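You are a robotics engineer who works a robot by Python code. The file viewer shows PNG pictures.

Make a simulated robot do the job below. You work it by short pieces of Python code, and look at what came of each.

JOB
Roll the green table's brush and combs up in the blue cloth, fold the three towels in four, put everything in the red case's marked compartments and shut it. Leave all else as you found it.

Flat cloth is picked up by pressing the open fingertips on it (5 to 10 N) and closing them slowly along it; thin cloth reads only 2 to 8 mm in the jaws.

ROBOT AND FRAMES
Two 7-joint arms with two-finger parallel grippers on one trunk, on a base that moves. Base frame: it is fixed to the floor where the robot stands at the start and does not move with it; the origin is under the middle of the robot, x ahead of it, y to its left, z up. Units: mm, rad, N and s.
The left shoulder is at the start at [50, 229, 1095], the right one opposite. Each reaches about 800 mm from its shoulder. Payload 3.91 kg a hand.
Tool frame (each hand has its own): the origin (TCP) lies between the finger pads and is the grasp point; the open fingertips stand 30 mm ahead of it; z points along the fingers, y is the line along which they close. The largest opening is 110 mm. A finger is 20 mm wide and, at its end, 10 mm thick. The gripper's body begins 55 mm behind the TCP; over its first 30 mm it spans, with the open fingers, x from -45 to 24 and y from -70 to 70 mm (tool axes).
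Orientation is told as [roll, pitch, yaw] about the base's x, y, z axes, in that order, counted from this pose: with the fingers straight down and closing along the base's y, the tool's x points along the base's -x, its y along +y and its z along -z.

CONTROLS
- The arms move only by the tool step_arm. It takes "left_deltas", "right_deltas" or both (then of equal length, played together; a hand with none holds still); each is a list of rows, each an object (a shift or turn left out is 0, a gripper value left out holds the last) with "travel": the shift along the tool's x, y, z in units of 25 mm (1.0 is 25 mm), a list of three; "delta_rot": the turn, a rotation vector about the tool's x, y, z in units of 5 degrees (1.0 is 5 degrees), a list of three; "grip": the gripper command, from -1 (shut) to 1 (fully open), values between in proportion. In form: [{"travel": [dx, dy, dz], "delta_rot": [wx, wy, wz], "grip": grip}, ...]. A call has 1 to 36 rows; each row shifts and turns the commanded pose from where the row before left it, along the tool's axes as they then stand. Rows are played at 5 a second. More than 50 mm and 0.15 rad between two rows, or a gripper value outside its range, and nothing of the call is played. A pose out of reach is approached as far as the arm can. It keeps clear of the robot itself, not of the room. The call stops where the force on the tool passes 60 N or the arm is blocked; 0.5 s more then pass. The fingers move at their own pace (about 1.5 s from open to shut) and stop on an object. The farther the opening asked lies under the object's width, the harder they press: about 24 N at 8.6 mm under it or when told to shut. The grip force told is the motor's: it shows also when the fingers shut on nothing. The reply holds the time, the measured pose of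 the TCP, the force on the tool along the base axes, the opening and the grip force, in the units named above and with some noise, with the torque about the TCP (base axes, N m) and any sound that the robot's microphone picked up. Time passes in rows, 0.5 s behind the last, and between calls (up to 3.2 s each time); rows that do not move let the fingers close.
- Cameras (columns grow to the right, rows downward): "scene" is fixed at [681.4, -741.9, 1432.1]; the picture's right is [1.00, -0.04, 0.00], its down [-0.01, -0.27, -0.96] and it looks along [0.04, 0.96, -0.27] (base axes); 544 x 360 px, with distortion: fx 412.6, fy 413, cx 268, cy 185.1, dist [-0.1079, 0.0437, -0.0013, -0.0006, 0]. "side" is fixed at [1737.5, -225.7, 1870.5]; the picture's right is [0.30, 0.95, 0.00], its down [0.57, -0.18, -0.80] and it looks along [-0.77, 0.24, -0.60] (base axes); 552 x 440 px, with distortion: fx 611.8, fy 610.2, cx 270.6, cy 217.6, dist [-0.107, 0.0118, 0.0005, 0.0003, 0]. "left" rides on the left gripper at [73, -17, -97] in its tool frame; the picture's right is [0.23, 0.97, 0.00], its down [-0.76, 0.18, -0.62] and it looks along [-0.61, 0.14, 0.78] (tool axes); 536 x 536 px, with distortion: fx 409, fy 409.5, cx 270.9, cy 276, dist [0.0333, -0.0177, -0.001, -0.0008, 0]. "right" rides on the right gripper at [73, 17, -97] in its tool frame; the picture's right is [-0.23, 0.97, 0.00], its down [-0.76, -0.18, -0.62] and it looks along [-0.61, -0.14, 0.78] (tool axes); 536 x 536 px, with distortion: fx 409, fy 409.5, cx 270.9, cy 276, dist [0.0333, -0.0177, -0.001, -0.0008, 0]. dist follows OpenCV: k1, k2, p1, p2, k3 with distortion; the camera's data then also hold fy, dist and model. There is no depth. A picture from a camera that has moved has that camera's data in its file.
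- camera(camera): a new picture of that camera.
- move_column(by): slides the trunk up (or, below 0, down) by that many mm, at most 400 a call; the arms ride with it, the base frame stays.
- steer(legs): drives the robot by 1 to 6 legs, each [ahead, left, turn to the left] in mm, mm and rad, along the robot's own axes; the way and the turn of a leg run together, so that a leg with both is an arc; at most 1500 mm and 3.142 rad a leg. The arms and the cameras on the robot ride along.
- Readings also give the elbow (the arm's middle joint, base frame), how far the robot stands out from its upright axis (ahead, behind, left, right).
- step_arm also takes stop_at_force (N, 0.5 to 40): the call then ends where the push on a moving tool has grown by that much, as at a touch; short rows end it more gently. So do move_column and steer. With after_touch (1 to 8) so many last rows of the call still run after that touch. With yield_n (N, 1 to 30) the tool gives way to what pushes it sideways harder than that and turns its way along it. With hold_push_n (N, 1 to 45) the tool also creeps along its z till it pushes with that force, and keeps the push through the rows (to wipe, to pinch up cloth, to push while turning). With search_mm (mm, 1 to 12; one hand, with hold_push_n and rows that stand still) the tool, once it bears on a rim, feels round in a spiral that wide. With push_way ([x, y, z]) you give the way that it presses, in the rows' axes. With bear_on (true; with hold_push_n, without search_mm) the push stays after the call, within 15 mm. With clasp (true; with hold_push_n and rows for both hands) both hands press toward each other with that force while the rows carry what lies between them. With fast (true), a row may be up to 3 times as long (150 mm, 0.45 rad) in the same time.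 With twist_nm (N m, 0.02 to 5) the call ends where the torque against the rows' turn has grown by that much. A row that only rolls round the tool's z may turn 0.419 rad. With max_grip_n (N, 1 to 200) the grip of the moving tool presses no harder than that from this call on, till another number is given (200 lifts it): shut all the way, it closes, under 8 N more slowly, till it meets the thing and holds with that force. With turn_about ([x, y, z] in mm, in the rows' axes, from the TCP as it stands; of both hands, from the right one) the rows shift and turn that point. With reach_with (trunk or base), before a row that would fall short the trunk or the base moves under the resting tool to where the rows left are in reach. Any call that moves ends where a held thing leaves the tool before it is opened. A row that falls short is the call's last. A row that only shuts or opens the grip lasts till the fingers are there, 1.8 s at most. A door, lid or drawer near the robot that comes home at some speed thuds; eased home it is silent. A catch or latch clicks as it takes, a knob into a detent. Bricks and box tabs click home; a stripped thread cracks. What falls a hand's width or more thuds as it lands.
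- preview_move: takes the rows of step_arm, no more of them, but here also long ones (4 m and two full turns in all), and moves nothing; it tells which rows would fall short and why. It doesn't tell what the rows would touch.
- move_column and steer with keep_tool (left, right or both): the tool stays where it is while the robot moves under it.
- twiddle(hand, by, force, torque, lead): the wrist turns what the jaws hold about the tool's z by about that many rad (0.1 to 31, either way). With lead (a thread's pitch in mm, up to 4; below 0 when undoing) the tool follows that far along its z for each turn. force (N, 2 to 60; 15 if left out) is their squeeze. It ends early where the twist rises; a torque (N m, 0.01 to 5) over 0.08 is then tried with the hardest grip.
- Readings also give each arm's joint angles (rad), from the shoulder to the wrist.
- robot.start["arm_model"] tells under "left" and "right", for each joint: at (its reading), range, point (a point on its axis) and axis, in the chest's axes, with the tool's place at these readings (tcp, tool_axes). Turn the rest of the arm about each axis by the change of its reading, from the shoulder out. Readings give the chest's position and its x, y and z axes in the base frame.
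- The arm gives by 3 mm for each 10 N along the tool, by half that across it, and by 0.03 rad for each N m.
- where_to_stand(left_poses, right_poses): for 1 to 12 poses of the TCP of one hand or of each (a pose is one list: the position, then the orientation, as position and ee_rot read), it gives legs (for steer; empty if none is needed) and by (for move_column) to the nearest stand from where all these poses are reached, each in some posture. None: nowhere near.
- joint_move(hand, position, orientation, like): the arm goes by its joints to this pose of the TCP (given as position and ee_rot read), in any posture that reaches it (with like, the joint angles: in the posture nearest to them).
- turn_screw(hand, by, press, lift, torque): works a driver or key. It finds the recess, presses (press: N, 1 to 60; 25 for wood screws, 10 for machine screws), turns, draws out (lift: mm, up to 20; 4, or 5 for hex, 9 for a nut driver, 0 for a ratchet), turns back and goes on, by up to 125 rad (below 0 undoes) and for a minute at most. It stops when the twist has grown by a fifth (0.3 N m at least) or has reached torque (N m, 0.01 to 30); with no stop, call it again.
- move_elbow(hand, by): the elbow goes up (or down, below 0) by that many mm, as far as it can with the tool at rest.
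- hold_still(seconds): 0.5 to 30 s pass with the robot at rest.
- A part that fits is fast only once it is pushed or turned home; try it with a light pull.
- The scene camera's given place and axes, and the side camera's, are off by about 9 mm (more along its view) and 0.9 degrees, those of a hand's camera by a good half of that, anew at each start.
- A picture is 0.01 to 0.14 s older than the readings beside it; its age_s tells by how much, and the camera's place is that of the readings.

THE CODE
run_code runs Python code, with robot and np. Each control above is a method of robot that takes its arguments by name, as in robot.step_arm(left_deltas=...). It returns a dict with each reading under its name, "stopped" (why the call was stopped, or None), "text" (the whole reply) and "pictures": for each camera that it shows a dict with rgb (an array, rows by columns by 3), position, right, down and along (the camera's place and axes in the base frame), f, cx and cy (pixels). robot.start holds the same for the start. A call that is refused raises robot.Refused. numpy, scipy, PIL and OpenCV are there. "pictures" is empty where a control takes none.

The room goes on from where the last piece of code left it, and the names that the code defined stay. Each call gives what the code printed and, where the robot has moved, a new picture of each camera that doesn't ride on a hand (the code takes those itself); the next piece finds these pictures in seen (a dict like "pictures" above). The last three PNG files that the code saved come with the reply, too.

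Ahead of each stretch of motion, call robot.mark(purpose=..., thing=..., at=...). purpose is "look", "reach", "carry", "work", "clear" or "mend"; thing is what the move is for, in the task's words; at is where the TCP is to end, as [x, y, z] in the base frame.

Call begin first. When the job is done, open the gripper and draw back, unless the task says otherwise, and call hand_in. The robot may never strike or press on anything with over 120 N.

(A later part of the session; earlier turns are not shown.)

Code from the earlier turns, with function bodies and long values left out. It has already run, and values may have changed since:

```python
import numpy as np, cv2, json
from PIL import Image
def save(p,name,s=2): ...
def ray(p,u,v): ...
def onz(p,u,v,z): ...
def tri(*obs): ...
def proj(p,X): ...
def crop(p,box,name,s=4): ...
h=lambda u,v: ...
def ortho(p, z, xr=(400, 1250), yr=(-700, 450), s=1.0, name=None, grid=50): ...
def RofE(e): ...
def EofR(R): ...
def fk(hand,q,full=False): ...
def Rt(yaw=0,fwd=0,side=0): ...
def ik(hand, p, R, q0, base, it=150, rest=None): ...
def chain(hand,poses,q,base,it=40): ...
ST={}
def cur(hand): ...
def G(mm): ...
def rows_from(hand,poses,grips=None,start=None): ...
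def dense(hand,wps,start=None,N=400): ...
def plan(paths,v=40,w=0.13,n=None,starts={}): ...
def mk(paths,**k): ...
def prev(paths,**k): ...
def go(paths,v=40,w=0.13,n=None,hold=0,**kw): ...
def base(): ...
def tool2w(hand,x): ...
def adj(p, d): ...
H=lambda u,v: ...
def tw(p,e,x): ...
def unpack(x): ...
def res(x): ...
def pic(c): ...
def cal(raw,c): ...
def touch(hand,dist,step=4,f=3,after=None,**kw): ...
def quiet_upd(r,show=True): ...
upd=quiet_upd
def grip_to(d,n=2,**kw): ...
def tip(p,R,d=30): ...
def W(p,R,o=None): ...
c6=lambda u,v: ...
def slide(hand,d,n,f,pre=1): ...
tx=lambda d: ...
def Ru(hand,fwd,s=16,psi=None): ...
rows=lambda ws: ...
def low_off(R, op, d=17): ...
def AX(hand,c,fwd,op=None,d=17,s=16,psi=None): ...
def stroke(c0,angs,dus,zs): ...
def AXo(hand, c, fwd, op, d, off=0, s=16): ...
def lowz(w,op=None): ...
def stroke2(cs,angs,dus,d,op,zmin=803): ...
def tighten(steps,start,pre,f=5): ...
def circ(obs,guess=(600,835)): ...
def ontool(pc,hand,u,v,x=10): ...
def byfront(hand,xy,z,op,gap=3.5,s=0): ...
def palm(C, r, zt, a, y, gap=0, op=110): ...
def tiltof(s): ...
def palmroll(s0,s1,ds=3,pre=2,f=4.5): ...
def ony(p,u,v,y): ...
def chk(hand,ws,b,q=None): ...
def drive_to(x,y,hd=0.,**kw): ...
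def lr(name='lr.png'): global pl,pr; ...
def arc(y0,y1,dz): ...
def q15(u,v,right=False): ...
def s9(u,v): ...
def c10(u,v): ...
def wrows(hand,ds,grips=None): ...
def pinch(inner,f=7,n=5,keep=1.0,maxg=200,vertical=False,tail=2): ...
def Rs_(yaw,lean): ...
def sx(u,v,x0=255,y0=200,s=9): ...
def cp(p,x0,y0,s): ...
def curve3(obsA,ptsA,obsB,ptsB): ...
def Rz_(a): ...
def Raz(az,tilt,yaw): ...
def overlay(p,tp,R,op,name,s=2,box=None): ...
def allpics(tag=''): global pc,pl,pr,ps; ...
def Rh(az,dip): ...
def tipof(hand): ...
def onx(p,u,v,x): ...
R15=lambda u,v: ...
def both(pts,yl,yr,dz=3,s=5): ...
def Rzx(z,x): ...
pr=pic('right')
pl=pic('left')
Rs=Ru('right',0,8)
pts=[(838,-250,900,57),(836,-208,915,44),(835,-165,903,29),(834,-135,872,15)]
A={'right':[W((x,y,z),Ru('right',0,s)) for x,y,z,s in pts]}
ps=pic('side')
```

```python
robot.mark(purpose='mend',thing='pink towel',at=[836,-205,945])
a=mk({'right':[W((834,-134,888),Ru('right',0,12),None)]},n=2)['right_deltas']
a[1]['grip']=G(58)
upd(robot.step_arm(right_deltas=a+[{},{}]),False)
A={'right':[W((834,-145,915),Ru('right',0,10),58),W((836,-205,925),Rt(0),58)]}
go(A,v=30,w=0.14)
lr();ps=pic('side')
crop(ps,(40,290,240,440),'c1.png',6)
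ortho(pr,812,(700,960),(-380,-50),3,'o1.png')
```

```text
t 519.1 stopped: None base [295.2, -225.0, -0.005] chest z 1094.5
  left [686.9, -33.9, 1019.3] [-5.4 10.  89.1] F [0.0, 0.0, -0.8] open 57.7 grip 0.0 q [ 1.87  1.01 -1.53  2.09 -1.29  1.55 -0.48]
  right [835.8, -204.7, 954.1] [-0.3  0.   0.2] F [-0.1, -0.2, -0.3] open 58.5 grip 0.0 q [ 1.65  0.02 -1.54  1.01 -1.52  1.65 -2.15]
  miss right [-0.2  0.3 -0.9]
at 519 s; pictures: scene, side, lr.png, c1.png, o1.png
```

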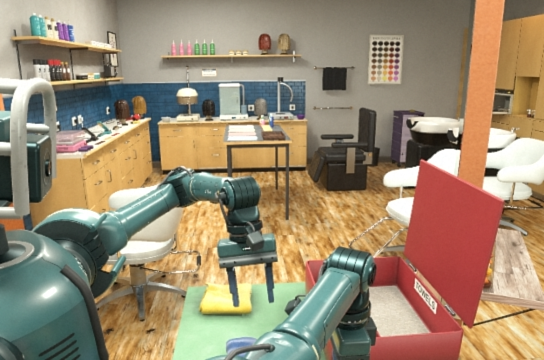

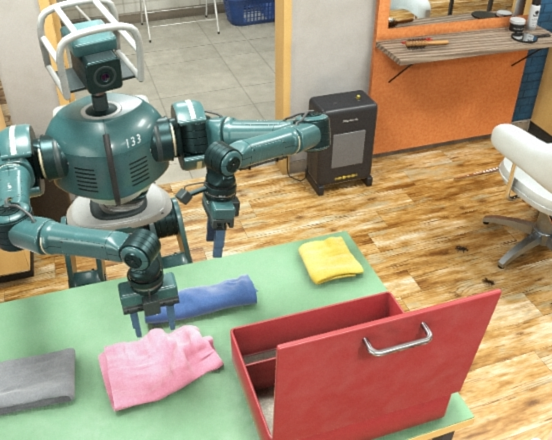

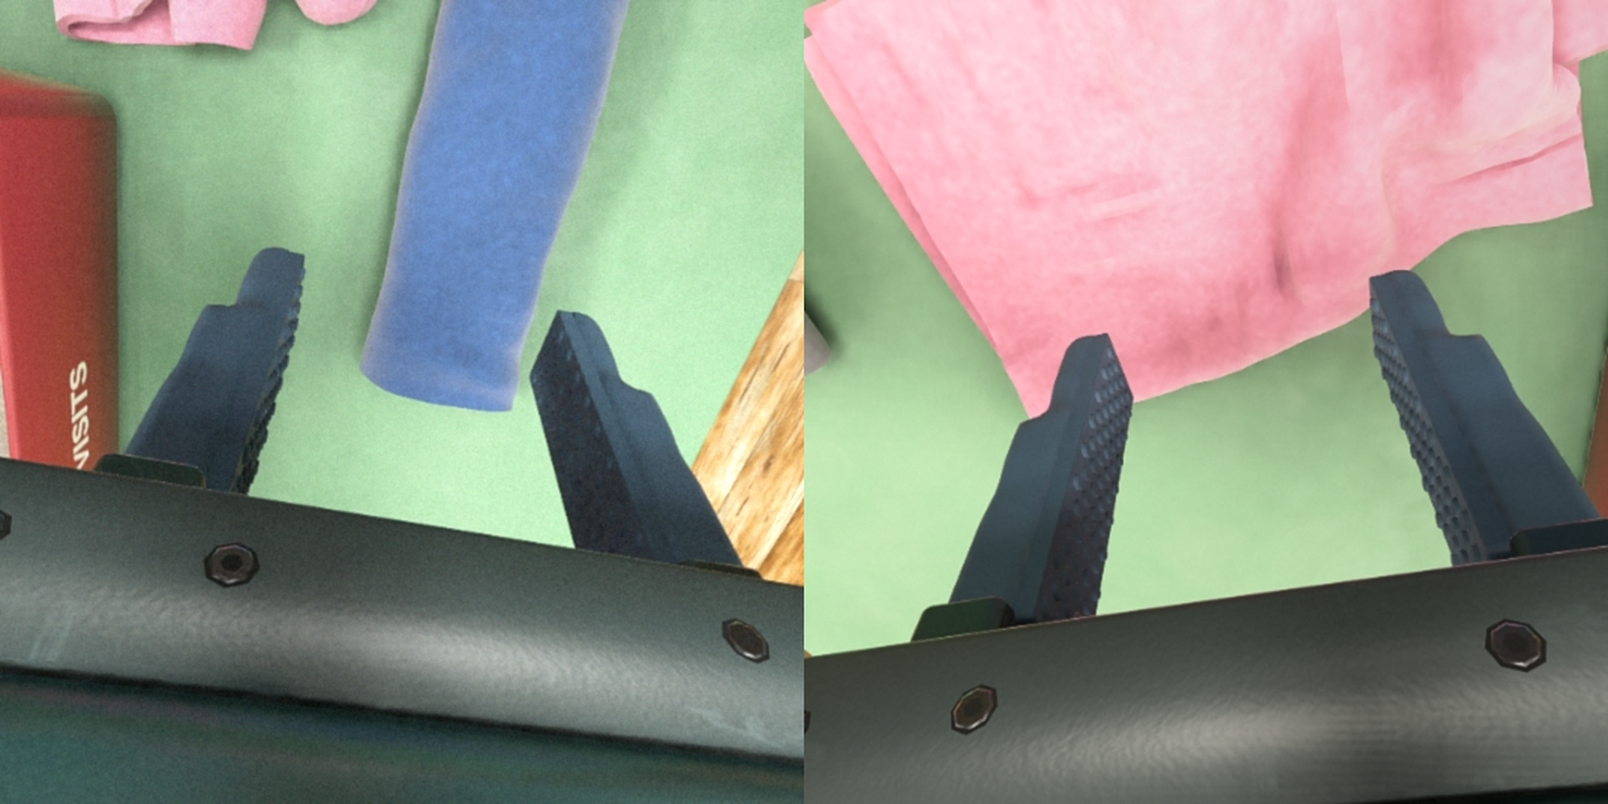

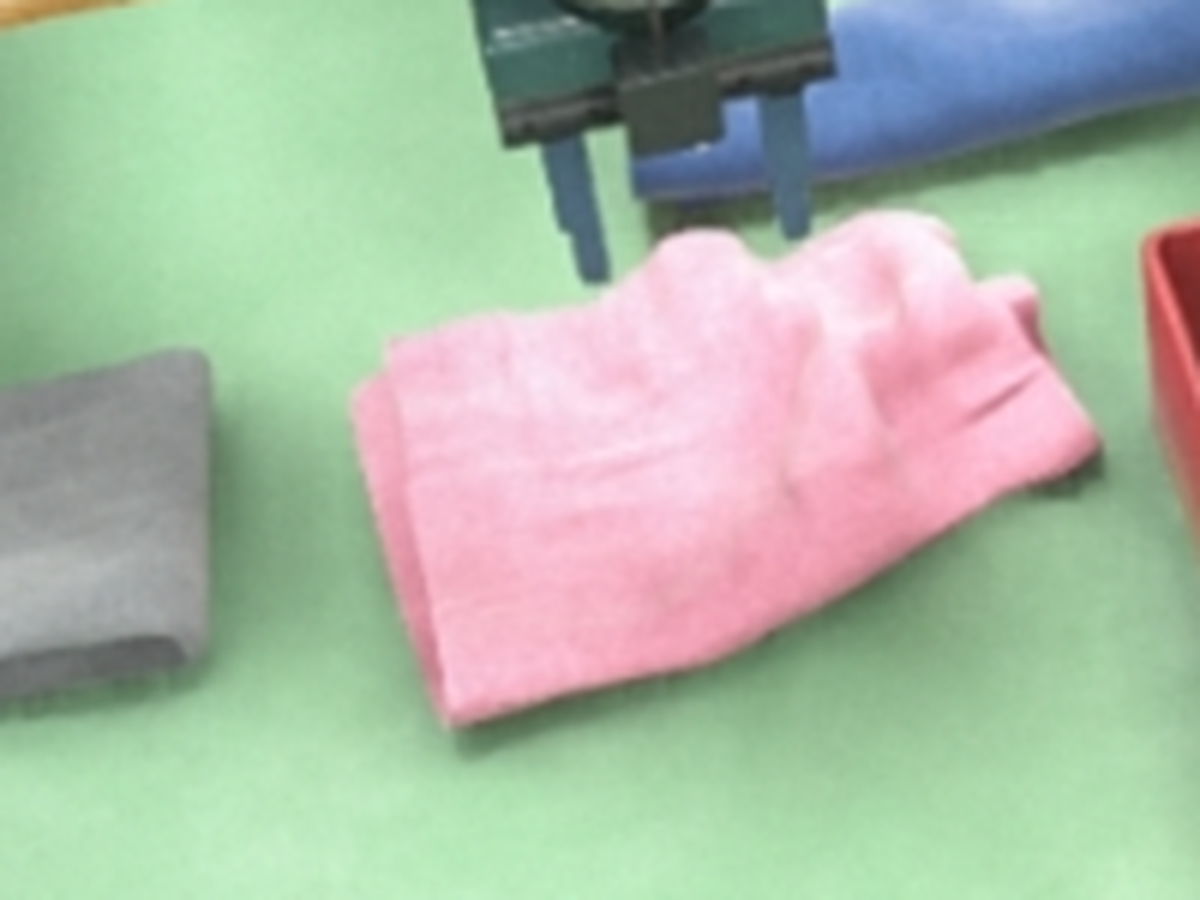

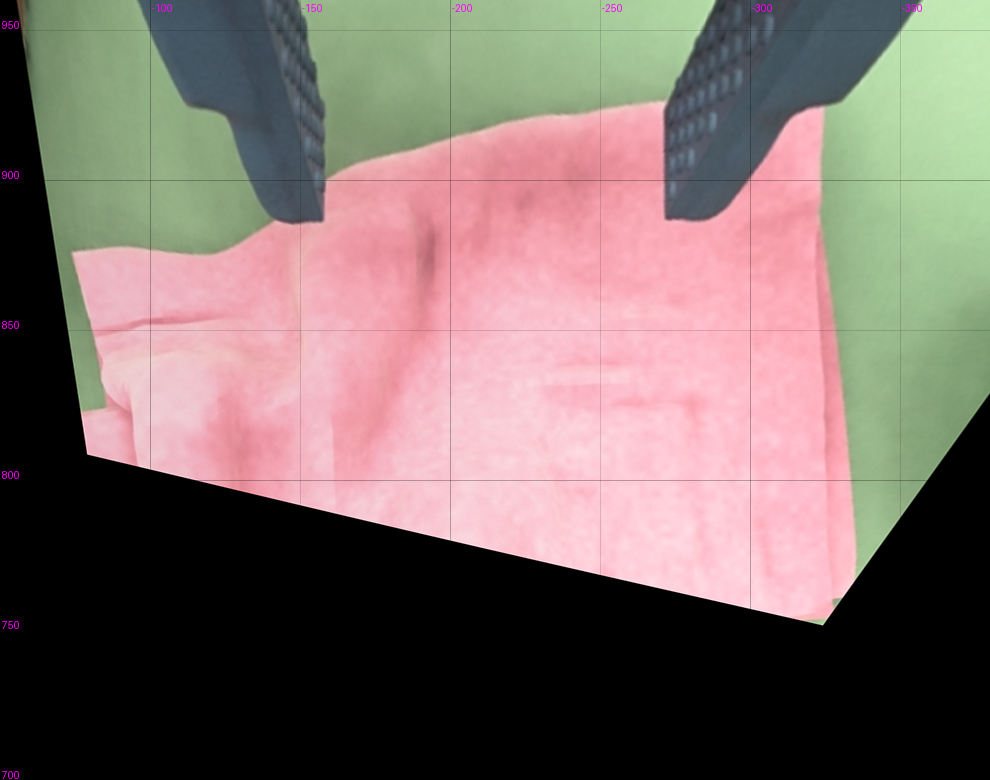

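```python
crop(pl,(20,0,270,60),'c1.png',6)
ortho(ps,815,(690,960),(-380,-50),3,'o2.png')
im=ps['rgb'][305:405,130:240].astype(float)
g=im[:,:,1];g=np.clip((g-120)/(235-120),0,1)
Image.fromarray((g*255).astype(np.uint8)).resize((1100,1000),Image.BICUBIC).save('c2.png')
```

```text
at 519 s; pictures: c1.png, o2.png, c2.png
```

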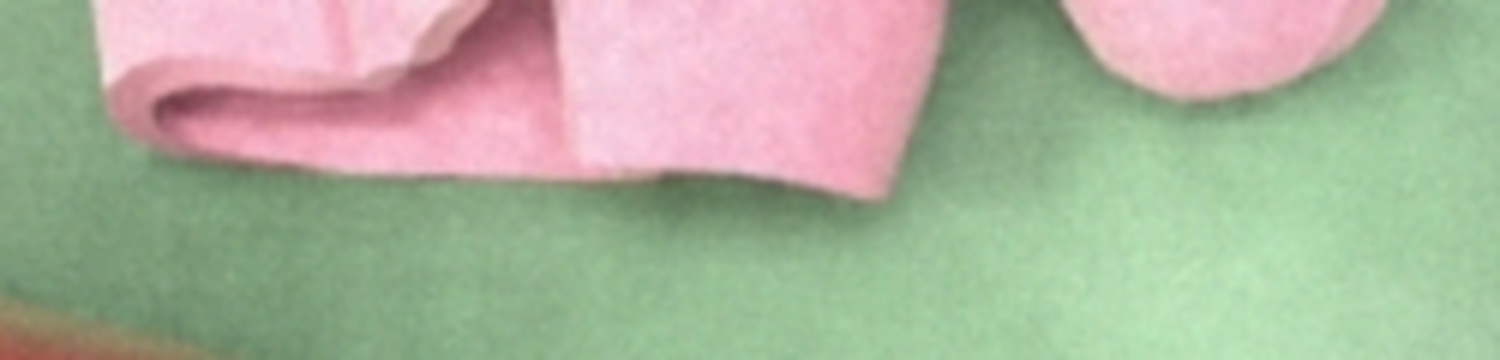

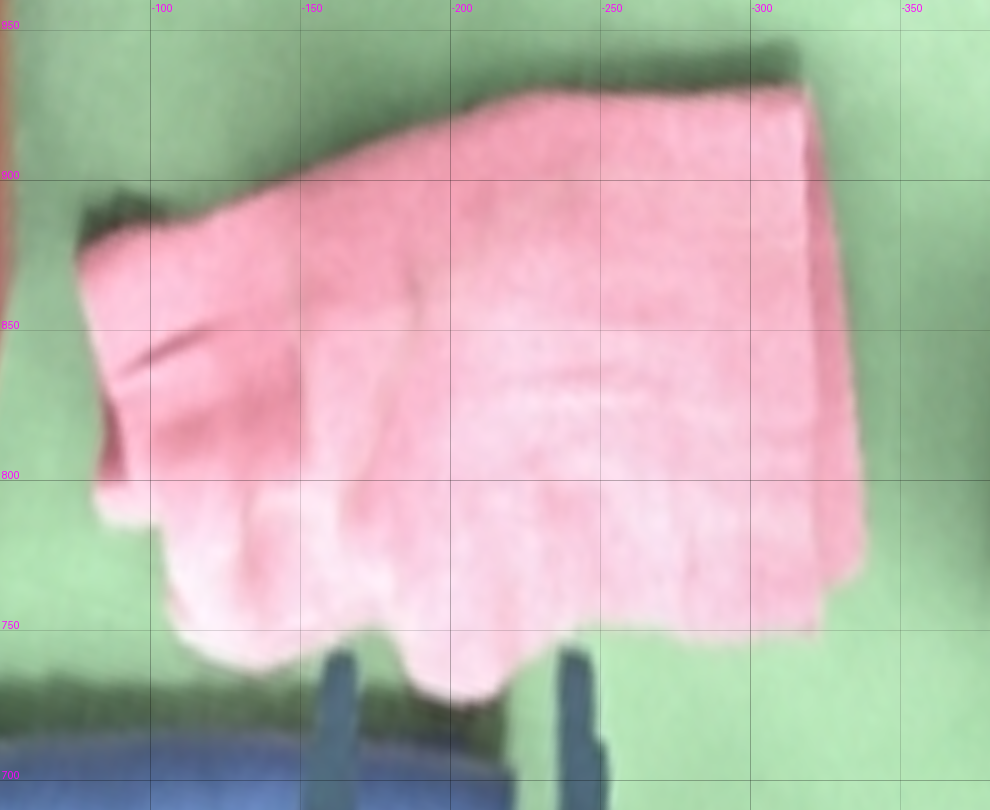

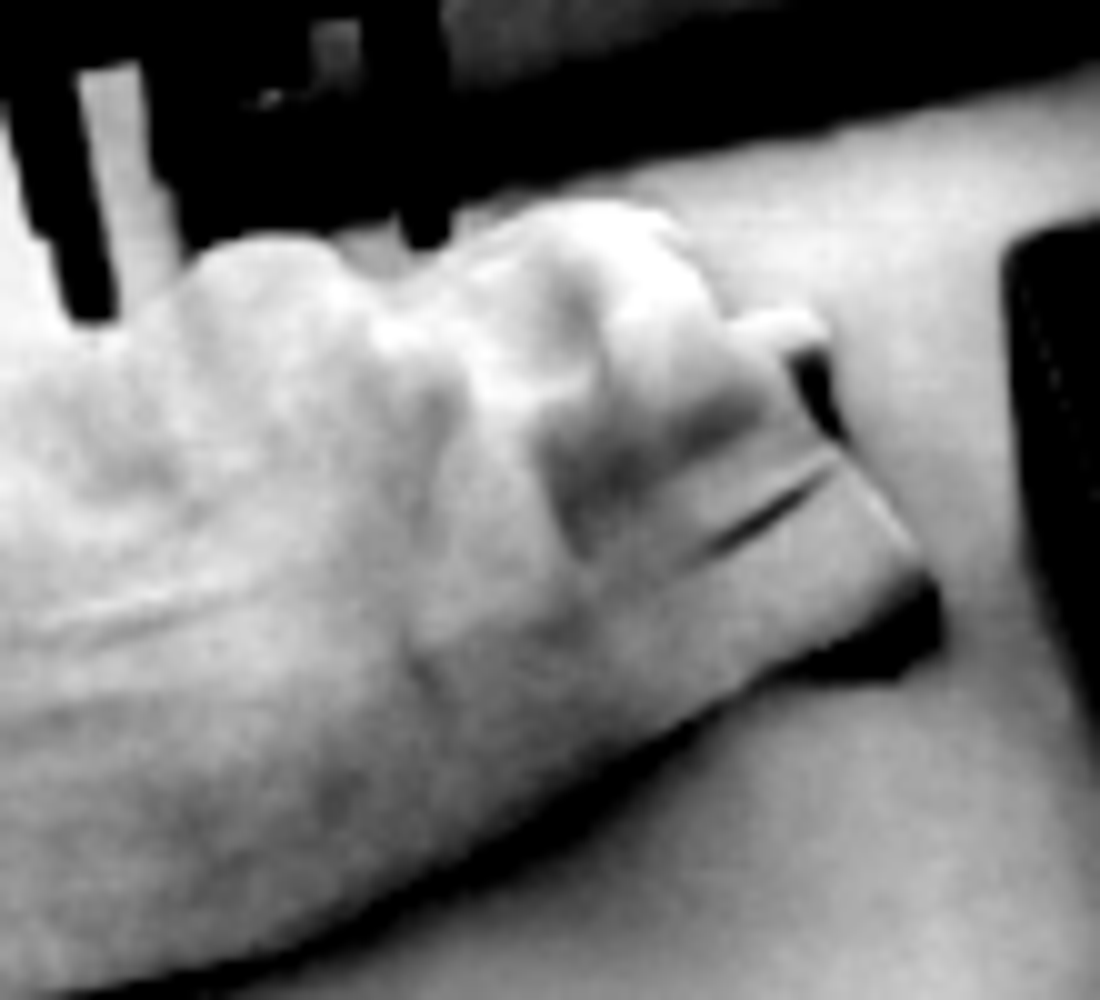

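```python
A={'right':[W((838,-199,850),Rt(0),58),W((838,-199,817),Rt(0),58)]}
robot.mark(purpose='reach',thing='pink towel',at=A['right'][-1][0].round().tolist())
go(A,v=22)
pinch({'right':None},f=7,n=9)
print(tipof('right'))
lr()
ps=pic('side');crop(ps,(40,290,240,440),'c1.png',6)
```

```text
t 520.8 stopped: None base [295.2, -225.0, -0.005] chest z 1094.5
  left [687.0, -34.0, 1019.3] [-5.4 10.  89.1] F [0.0, 0.1, -0.8] open 57.7 grip 0.0 q [ 1.87  1.01 -1.53  2.09 -1.29  1.55 -0.48]
  right [838.1, -198.4, 847.8] [ 0.3  0.1 -0.4] F [0.0, -0.2, 0.0] open 58.5 grip 0.0 q [ 1.48 -0.   -1.62  0.97 -1.61  1.48 -2.16]
  miss right [0.1 0.6 0.8]
t 524.9 stopped: None base [295.2, -225.0, -0.005] chest z 1094.5
  left [686.7, -34.0, 1019.4] [-5.4 10.  89.1] F [0.3, 0.1, -0.8] open 57.7 grip 0.0 q [ 1.87  1.01 -1.53  2.09 -1.29  1.55 -0.48]
  right [838.4, -198.7, 838.5] [ 0.7 -0.3 -0.3] F [1.5, 0.4, 6.0] open 10.6 grip 21.6 q [ 1.47 -0.   -1.63  0.97 -1.62  1.45 -2.16]
  extra {'left_mean force': [0.06, 0.02, -0.77], 'right_mean force': [0.12, -0.69, 5.54]}
[ 838.55178665 -198.34076308  808.50253495]
at 525 s; pictures: scene, side, lr.png, c1.png
```

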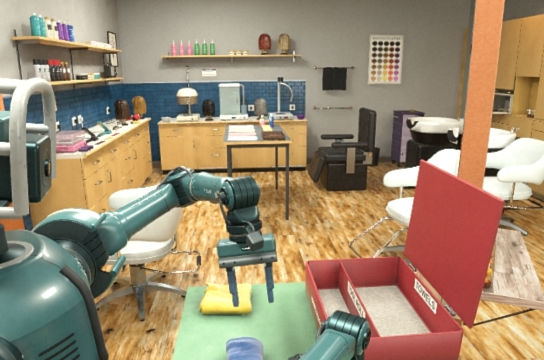

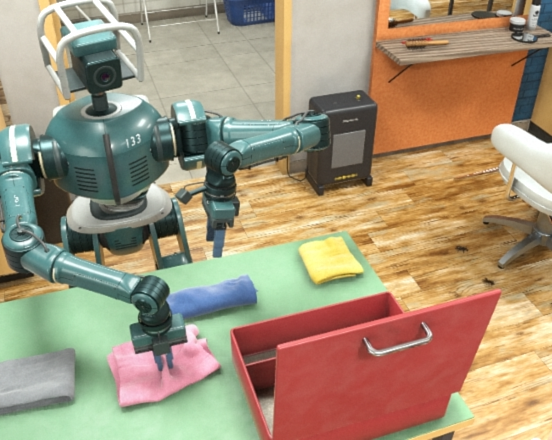

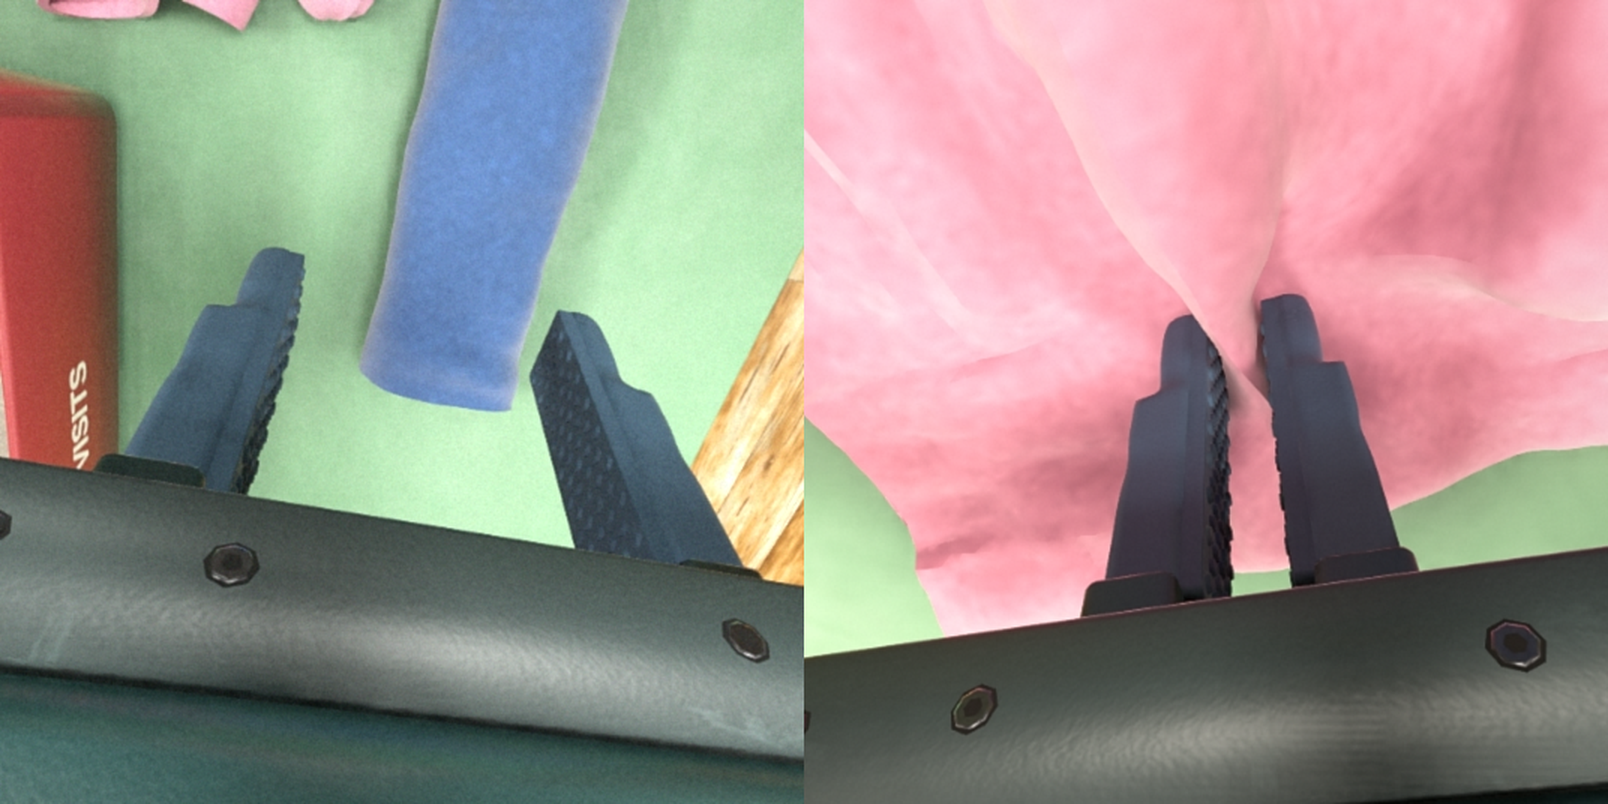

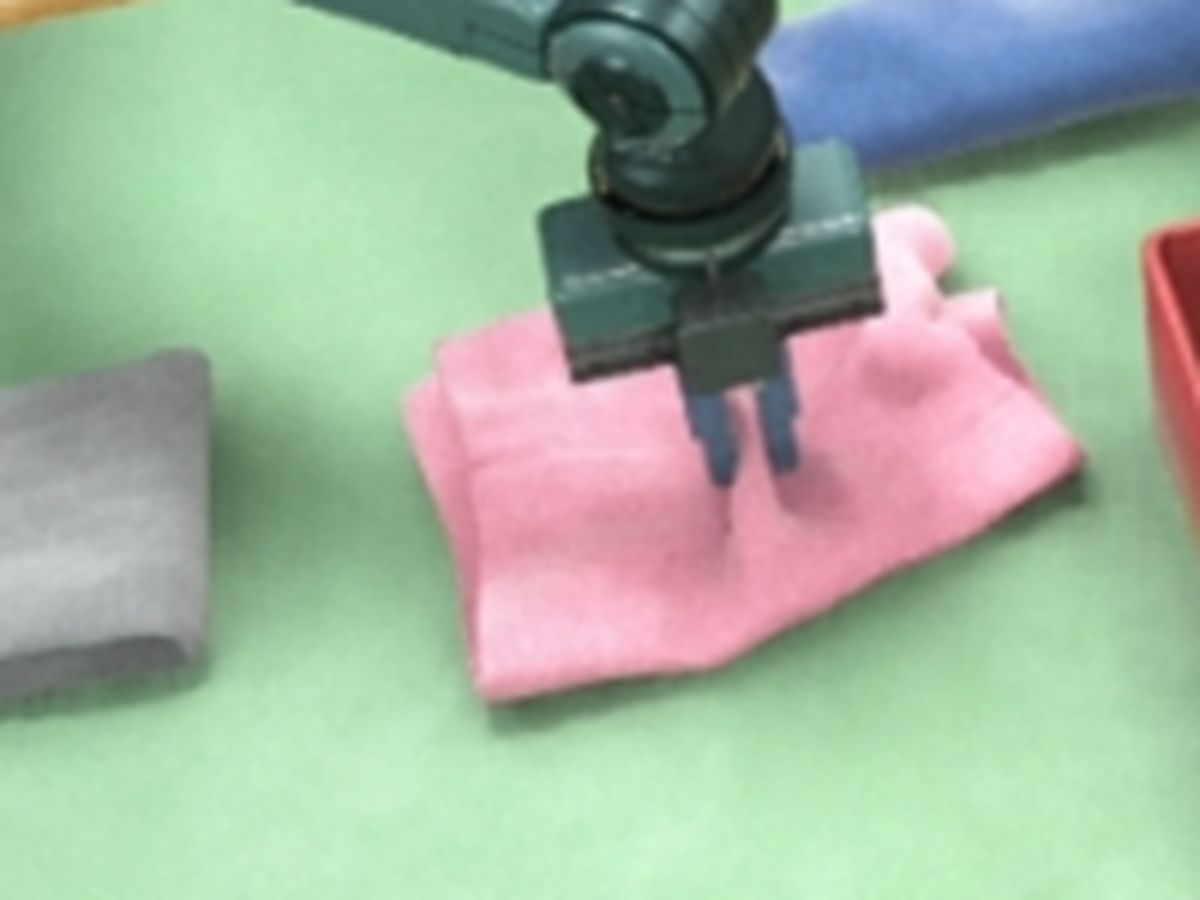

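```python
A={'right':[W((838,-199,880),Rt(0)),W((842,-205,965),Rt(0))]}
robot.mark(purpose='work',thing='pink towel',at=A['right'][-1][0].round().tolist())
go(A,v=18)
allpics()
crop(ps,(40,260,240,440),'c1.png',6)
```

```text
t 527.2 stopped: None base [295.2, -225.0, -0.005] chest z 1094.5
  left [687.0, -34.0, 1019.3] [-5.4 10.  89.1] F [0.2, 0.1, -0.9] open 57.7 grip 0.1 q [ 1.87  1.01 -1.53  2.09 -1.29  1.55 -0.48]
  right [843.5, -203.5, 991.7] [-0.6  0.7 -0.2] F [-0.1, -0.3, -0.8] open 9.5 grip 19.5 q [ 1.71 -0.03 -1.51  0.89 -1.49  1.72 -2.21]
  miss right [ 1.5  1.5 -3.3]
at 529 s; pictures: scene, side, lr.png, fx.png, c1.png
```

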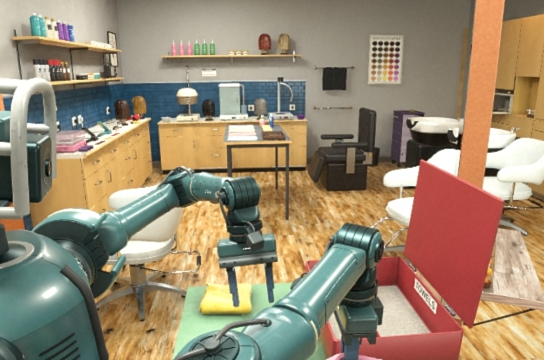

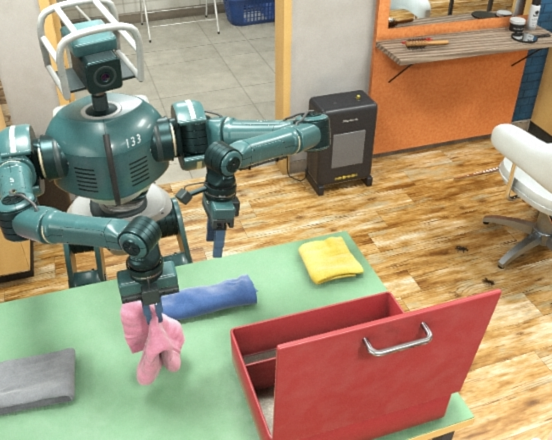

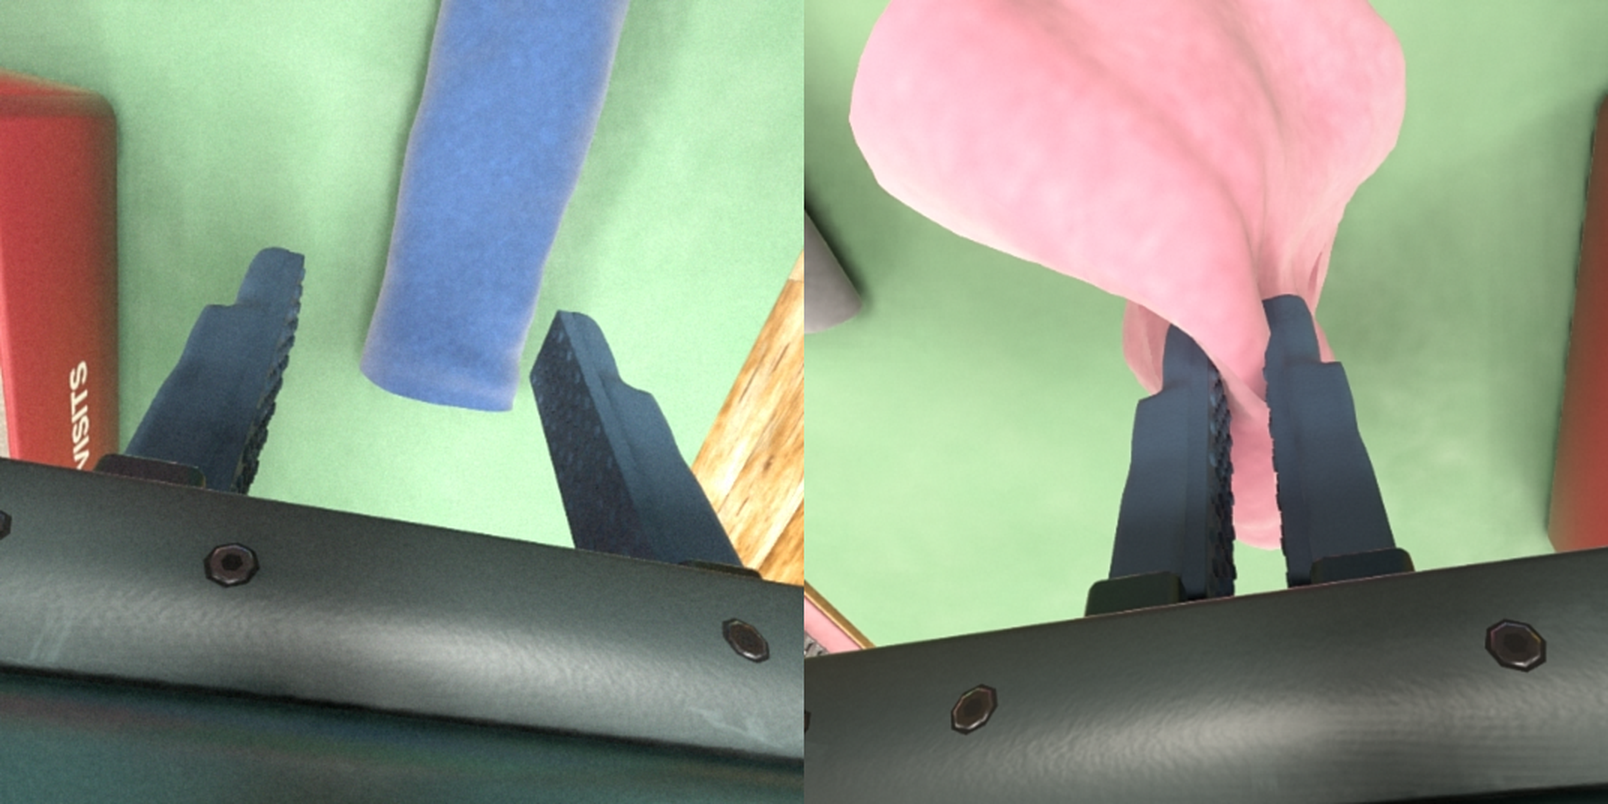

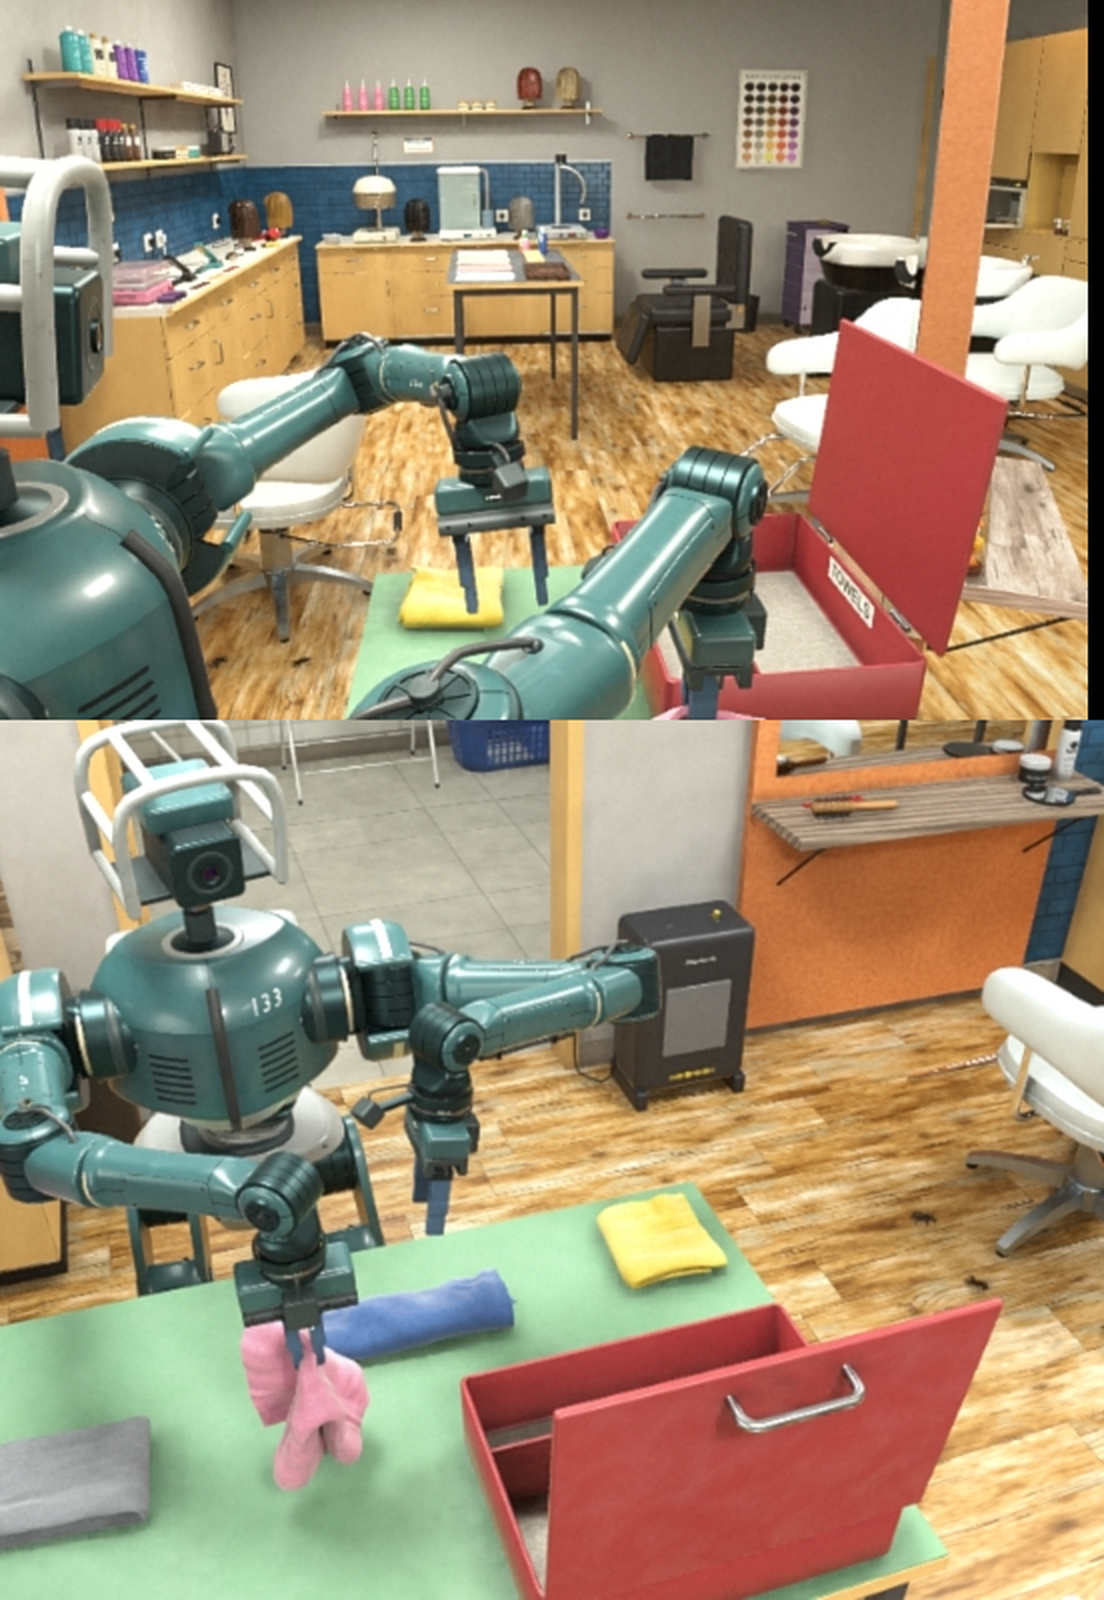

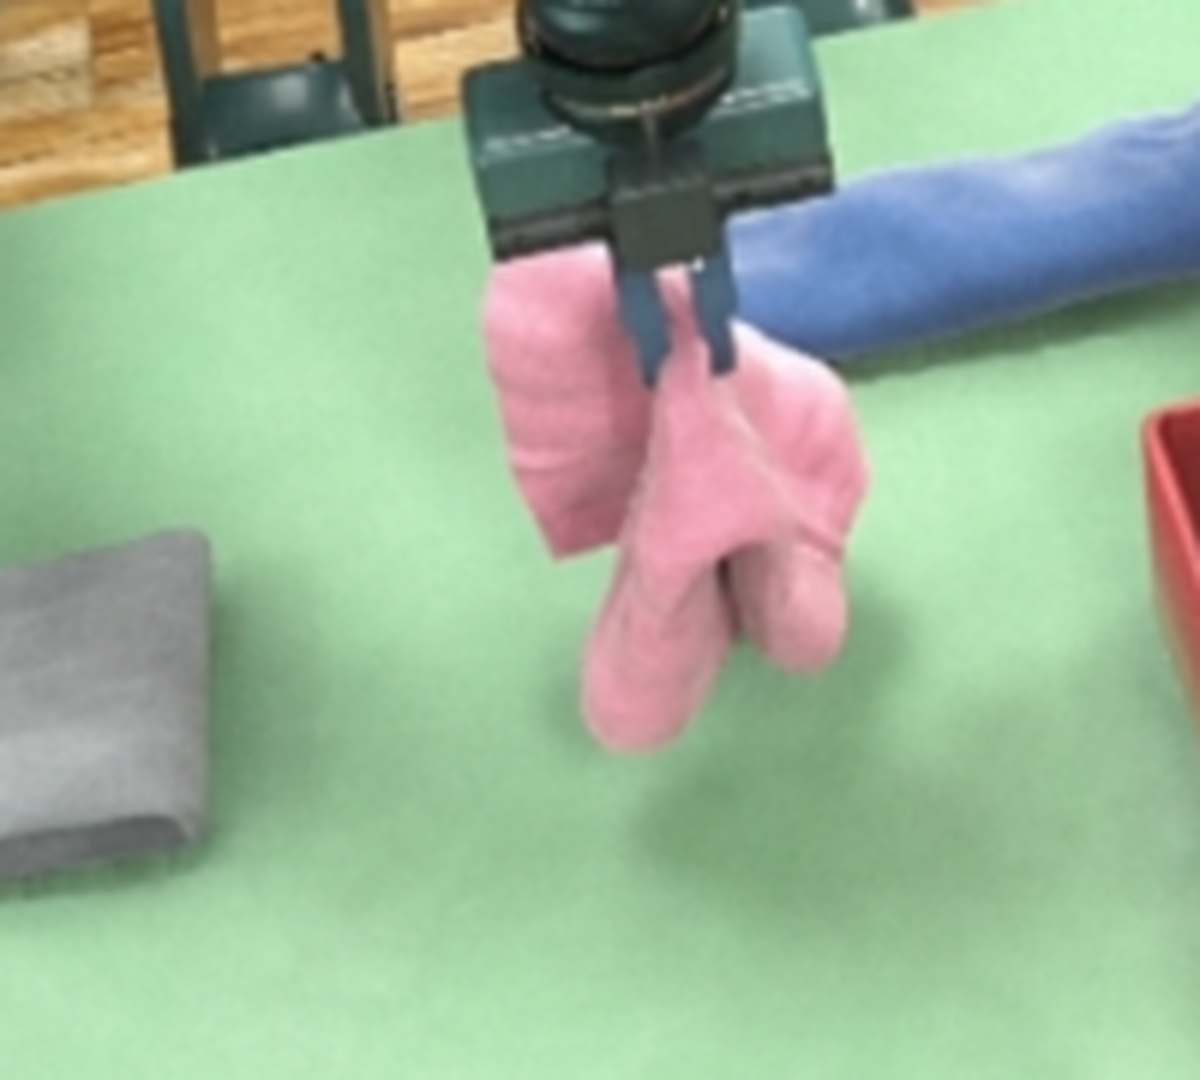

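```python
C=cp(ps,40,260,6)
for nm,uv,xs in [('far tube -y',(640,750),(860,890,920)),('far tube +y',(805,670),(830,860,890)),('near corner -y',(560,557),(740,770,800)),('near lobe',(490,290),(750,780,810)),('+y lobe',(865,470),(760,790,820)),('far ridge',(730,545),(890,910,930))]:
    print(nm,[onx(*C(*uv),x).round() for x in xs])
print(tri(C(490,290),R15(852,115)),tri(C(865,470),R15(1405,90)),tri(C(730,545),R15(1255,548)))
pts=[(842,-188,955,22),(842,-185,930,42),(842,-208,888,45),(842,-245,850,45),(842,-282,828,45)]
A={'right':[W((x,y,z),Rt(0,0,s)) for x,y,z,s in pts]}
prev(A,v=16,w=0.1)
```

```text
far tube -y [array([ 860., -246.,  786.]), array([ 890., -245.,  823.]), array([ 920., -244.,  860.])]
far tube +y [array([ 830., -181.,  773.]), array([ 860., -182.,  809.]), array([ 890., -184.,  845.])]
near corner -y [array([ 740., -263.,  764.]), array([ 770., -262.,  797.]), array([ 800., -261.,  831.])]
near lobe [array([ 750., -266.,  923.]), array([ 780., -265.,  952.]), array([ 810., -264.,  980.])]
+y lobe [array([ 760., -142.,  797.]), array([ 790., -145.,  830.]), array([ 820., -147.,  863.])]
far ridge [array([ 890., -202.,  918.]), array([ 910., -202.,  940.]), array([ 930., -203.,  963.])]
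(array([ 781.2, -265.9,  953.8]), [1.3, 1.3]) (array([ 822.3, -145.8,  866. ]), [1.8, 1.8]) (array([ 922.5, -209. ,  955.5]), [6.4, 6.4])
18 rows: every row is in reach
at 530 s; pictures: scene, side
```

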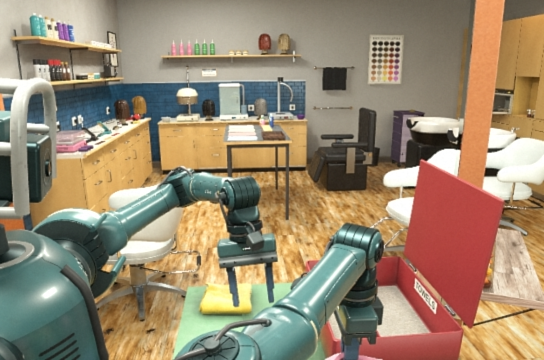

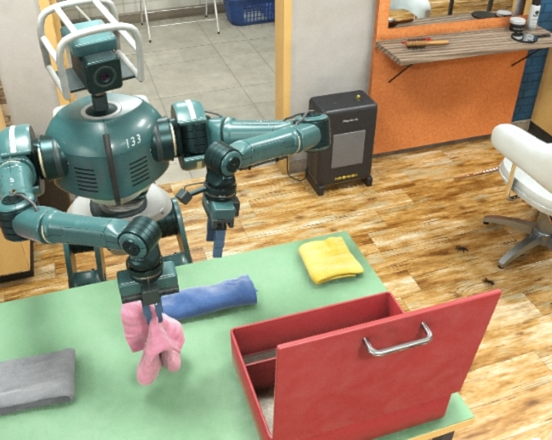

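```python
pts=[(836,-192,962,20),(830,-182,955,42)]
A={'right':[W((x,y,z),Rt(0,0,s)) for x,y,z,s in pts]}
robot.mark(purpose='work',thing='pink towel',at=A['right'][-1][0].round().tolist())
go(A,v=16,w=0.1)
lr();ps=pic('side')
crop(ps,(40,260,240,440),'c1.png',6)
```

```text
t 531.7 stopped: None base [295.2, -225.0, -0.005] chest z 1094.5
  left [687.1, -34.0, 1019.3] [-5.4 10.  89.1] F [0.3, 0.0, -0.7] open 57.7 grip 0.1 q [ 1.87  1.01 -1.53  2.09 -1.29  1.55 -0.48]
  right [829.9, -203.1, 976.6] [42.4  0.   0.3] F [-0.1, -0.7, -1.0] open 8.4 grip 17.1 q [ 1.4   0.37 -1.22  1.35 -1.35  1.22 -2.25]
  miss right [-0.1 -1.  -0.7]
at 532 s; pictures: scene, side, lr.png, c1.png
```

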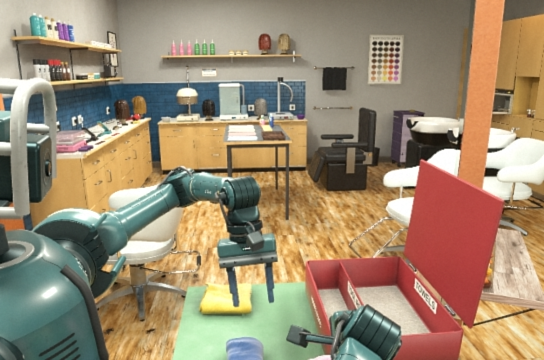

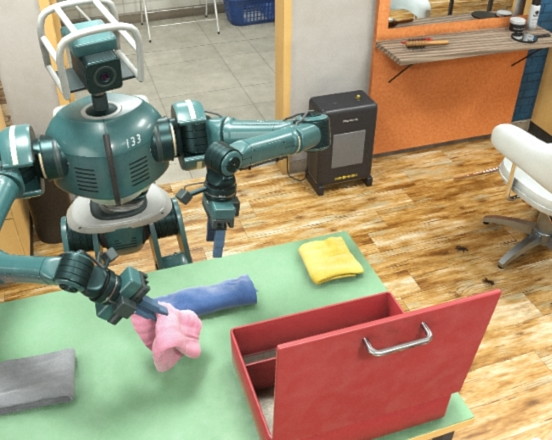

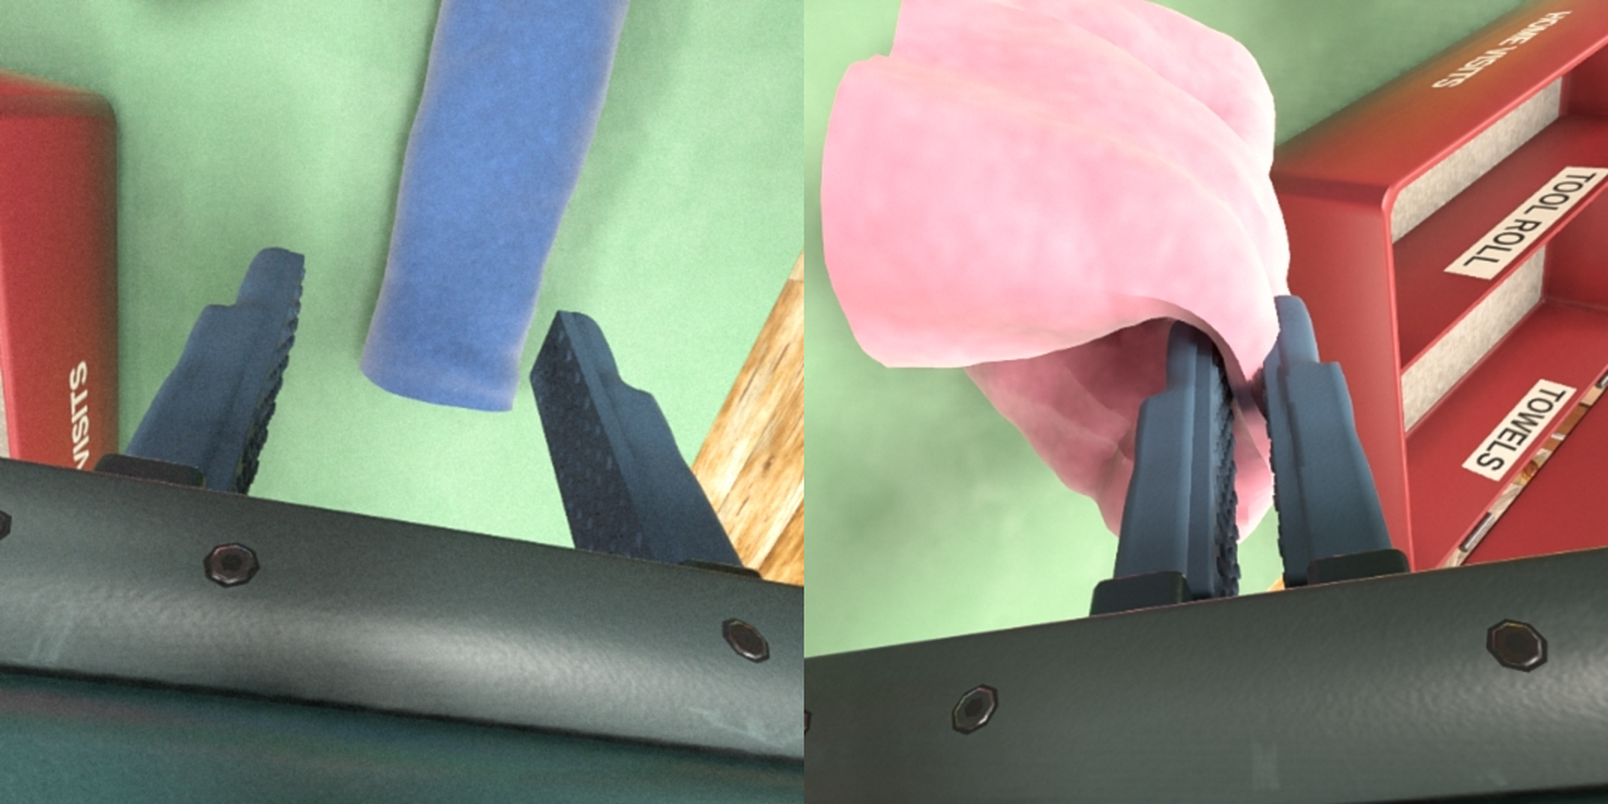

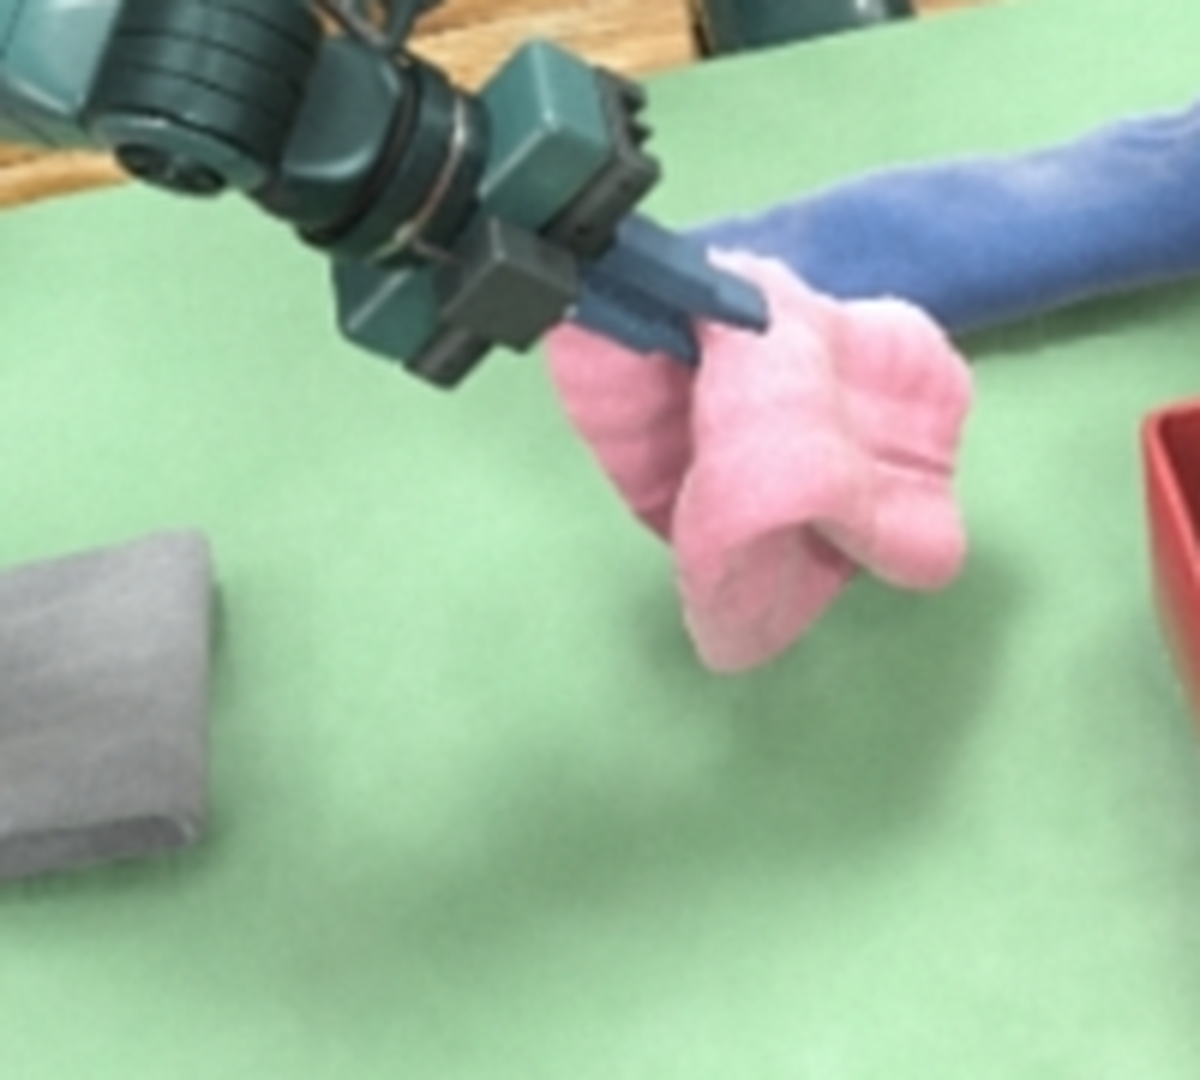

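```python
pts=[(820,-168,938,20),(838,-192,908,18),(862,-230,874,20)]
A={'right':[W((x,y,z),Rt(0,0,s)) for x,y,z,s in pts]}
robot.mark(purpose='work',thing='pink towel',at=[900,-315,853])
go(A,v=16,w=0.1)
lr();ps=pic('side')
crop(ps,(40,260,240,440),'c1.png',6)
```

```text
t 534.7 stopped: None base [295.2, -225.0, -0.005] chest z 1094.5
  left [687.0, -34.0, 1019.3] [-5.4 10.  89.1] F [0.2, -0.1, -0.7] open 57.7 grip 0.0 q [ 1.87  1.01 -1.53  2.09 -1.29  1.55 -0.48]
  right [861.4, -240.1, 903.1] [19.6 -0.2  0. ] F [-0.3, 0.0, -0.5] open 8.4 grip 16.9 q [ 1.46  0.26 -1.42  1.12 -1.49  1.38 -2.3 ]
  miss right [-0.6  0.2  0.9]
at 535 s; pictures: scene, side, lr.png, c1.png
```

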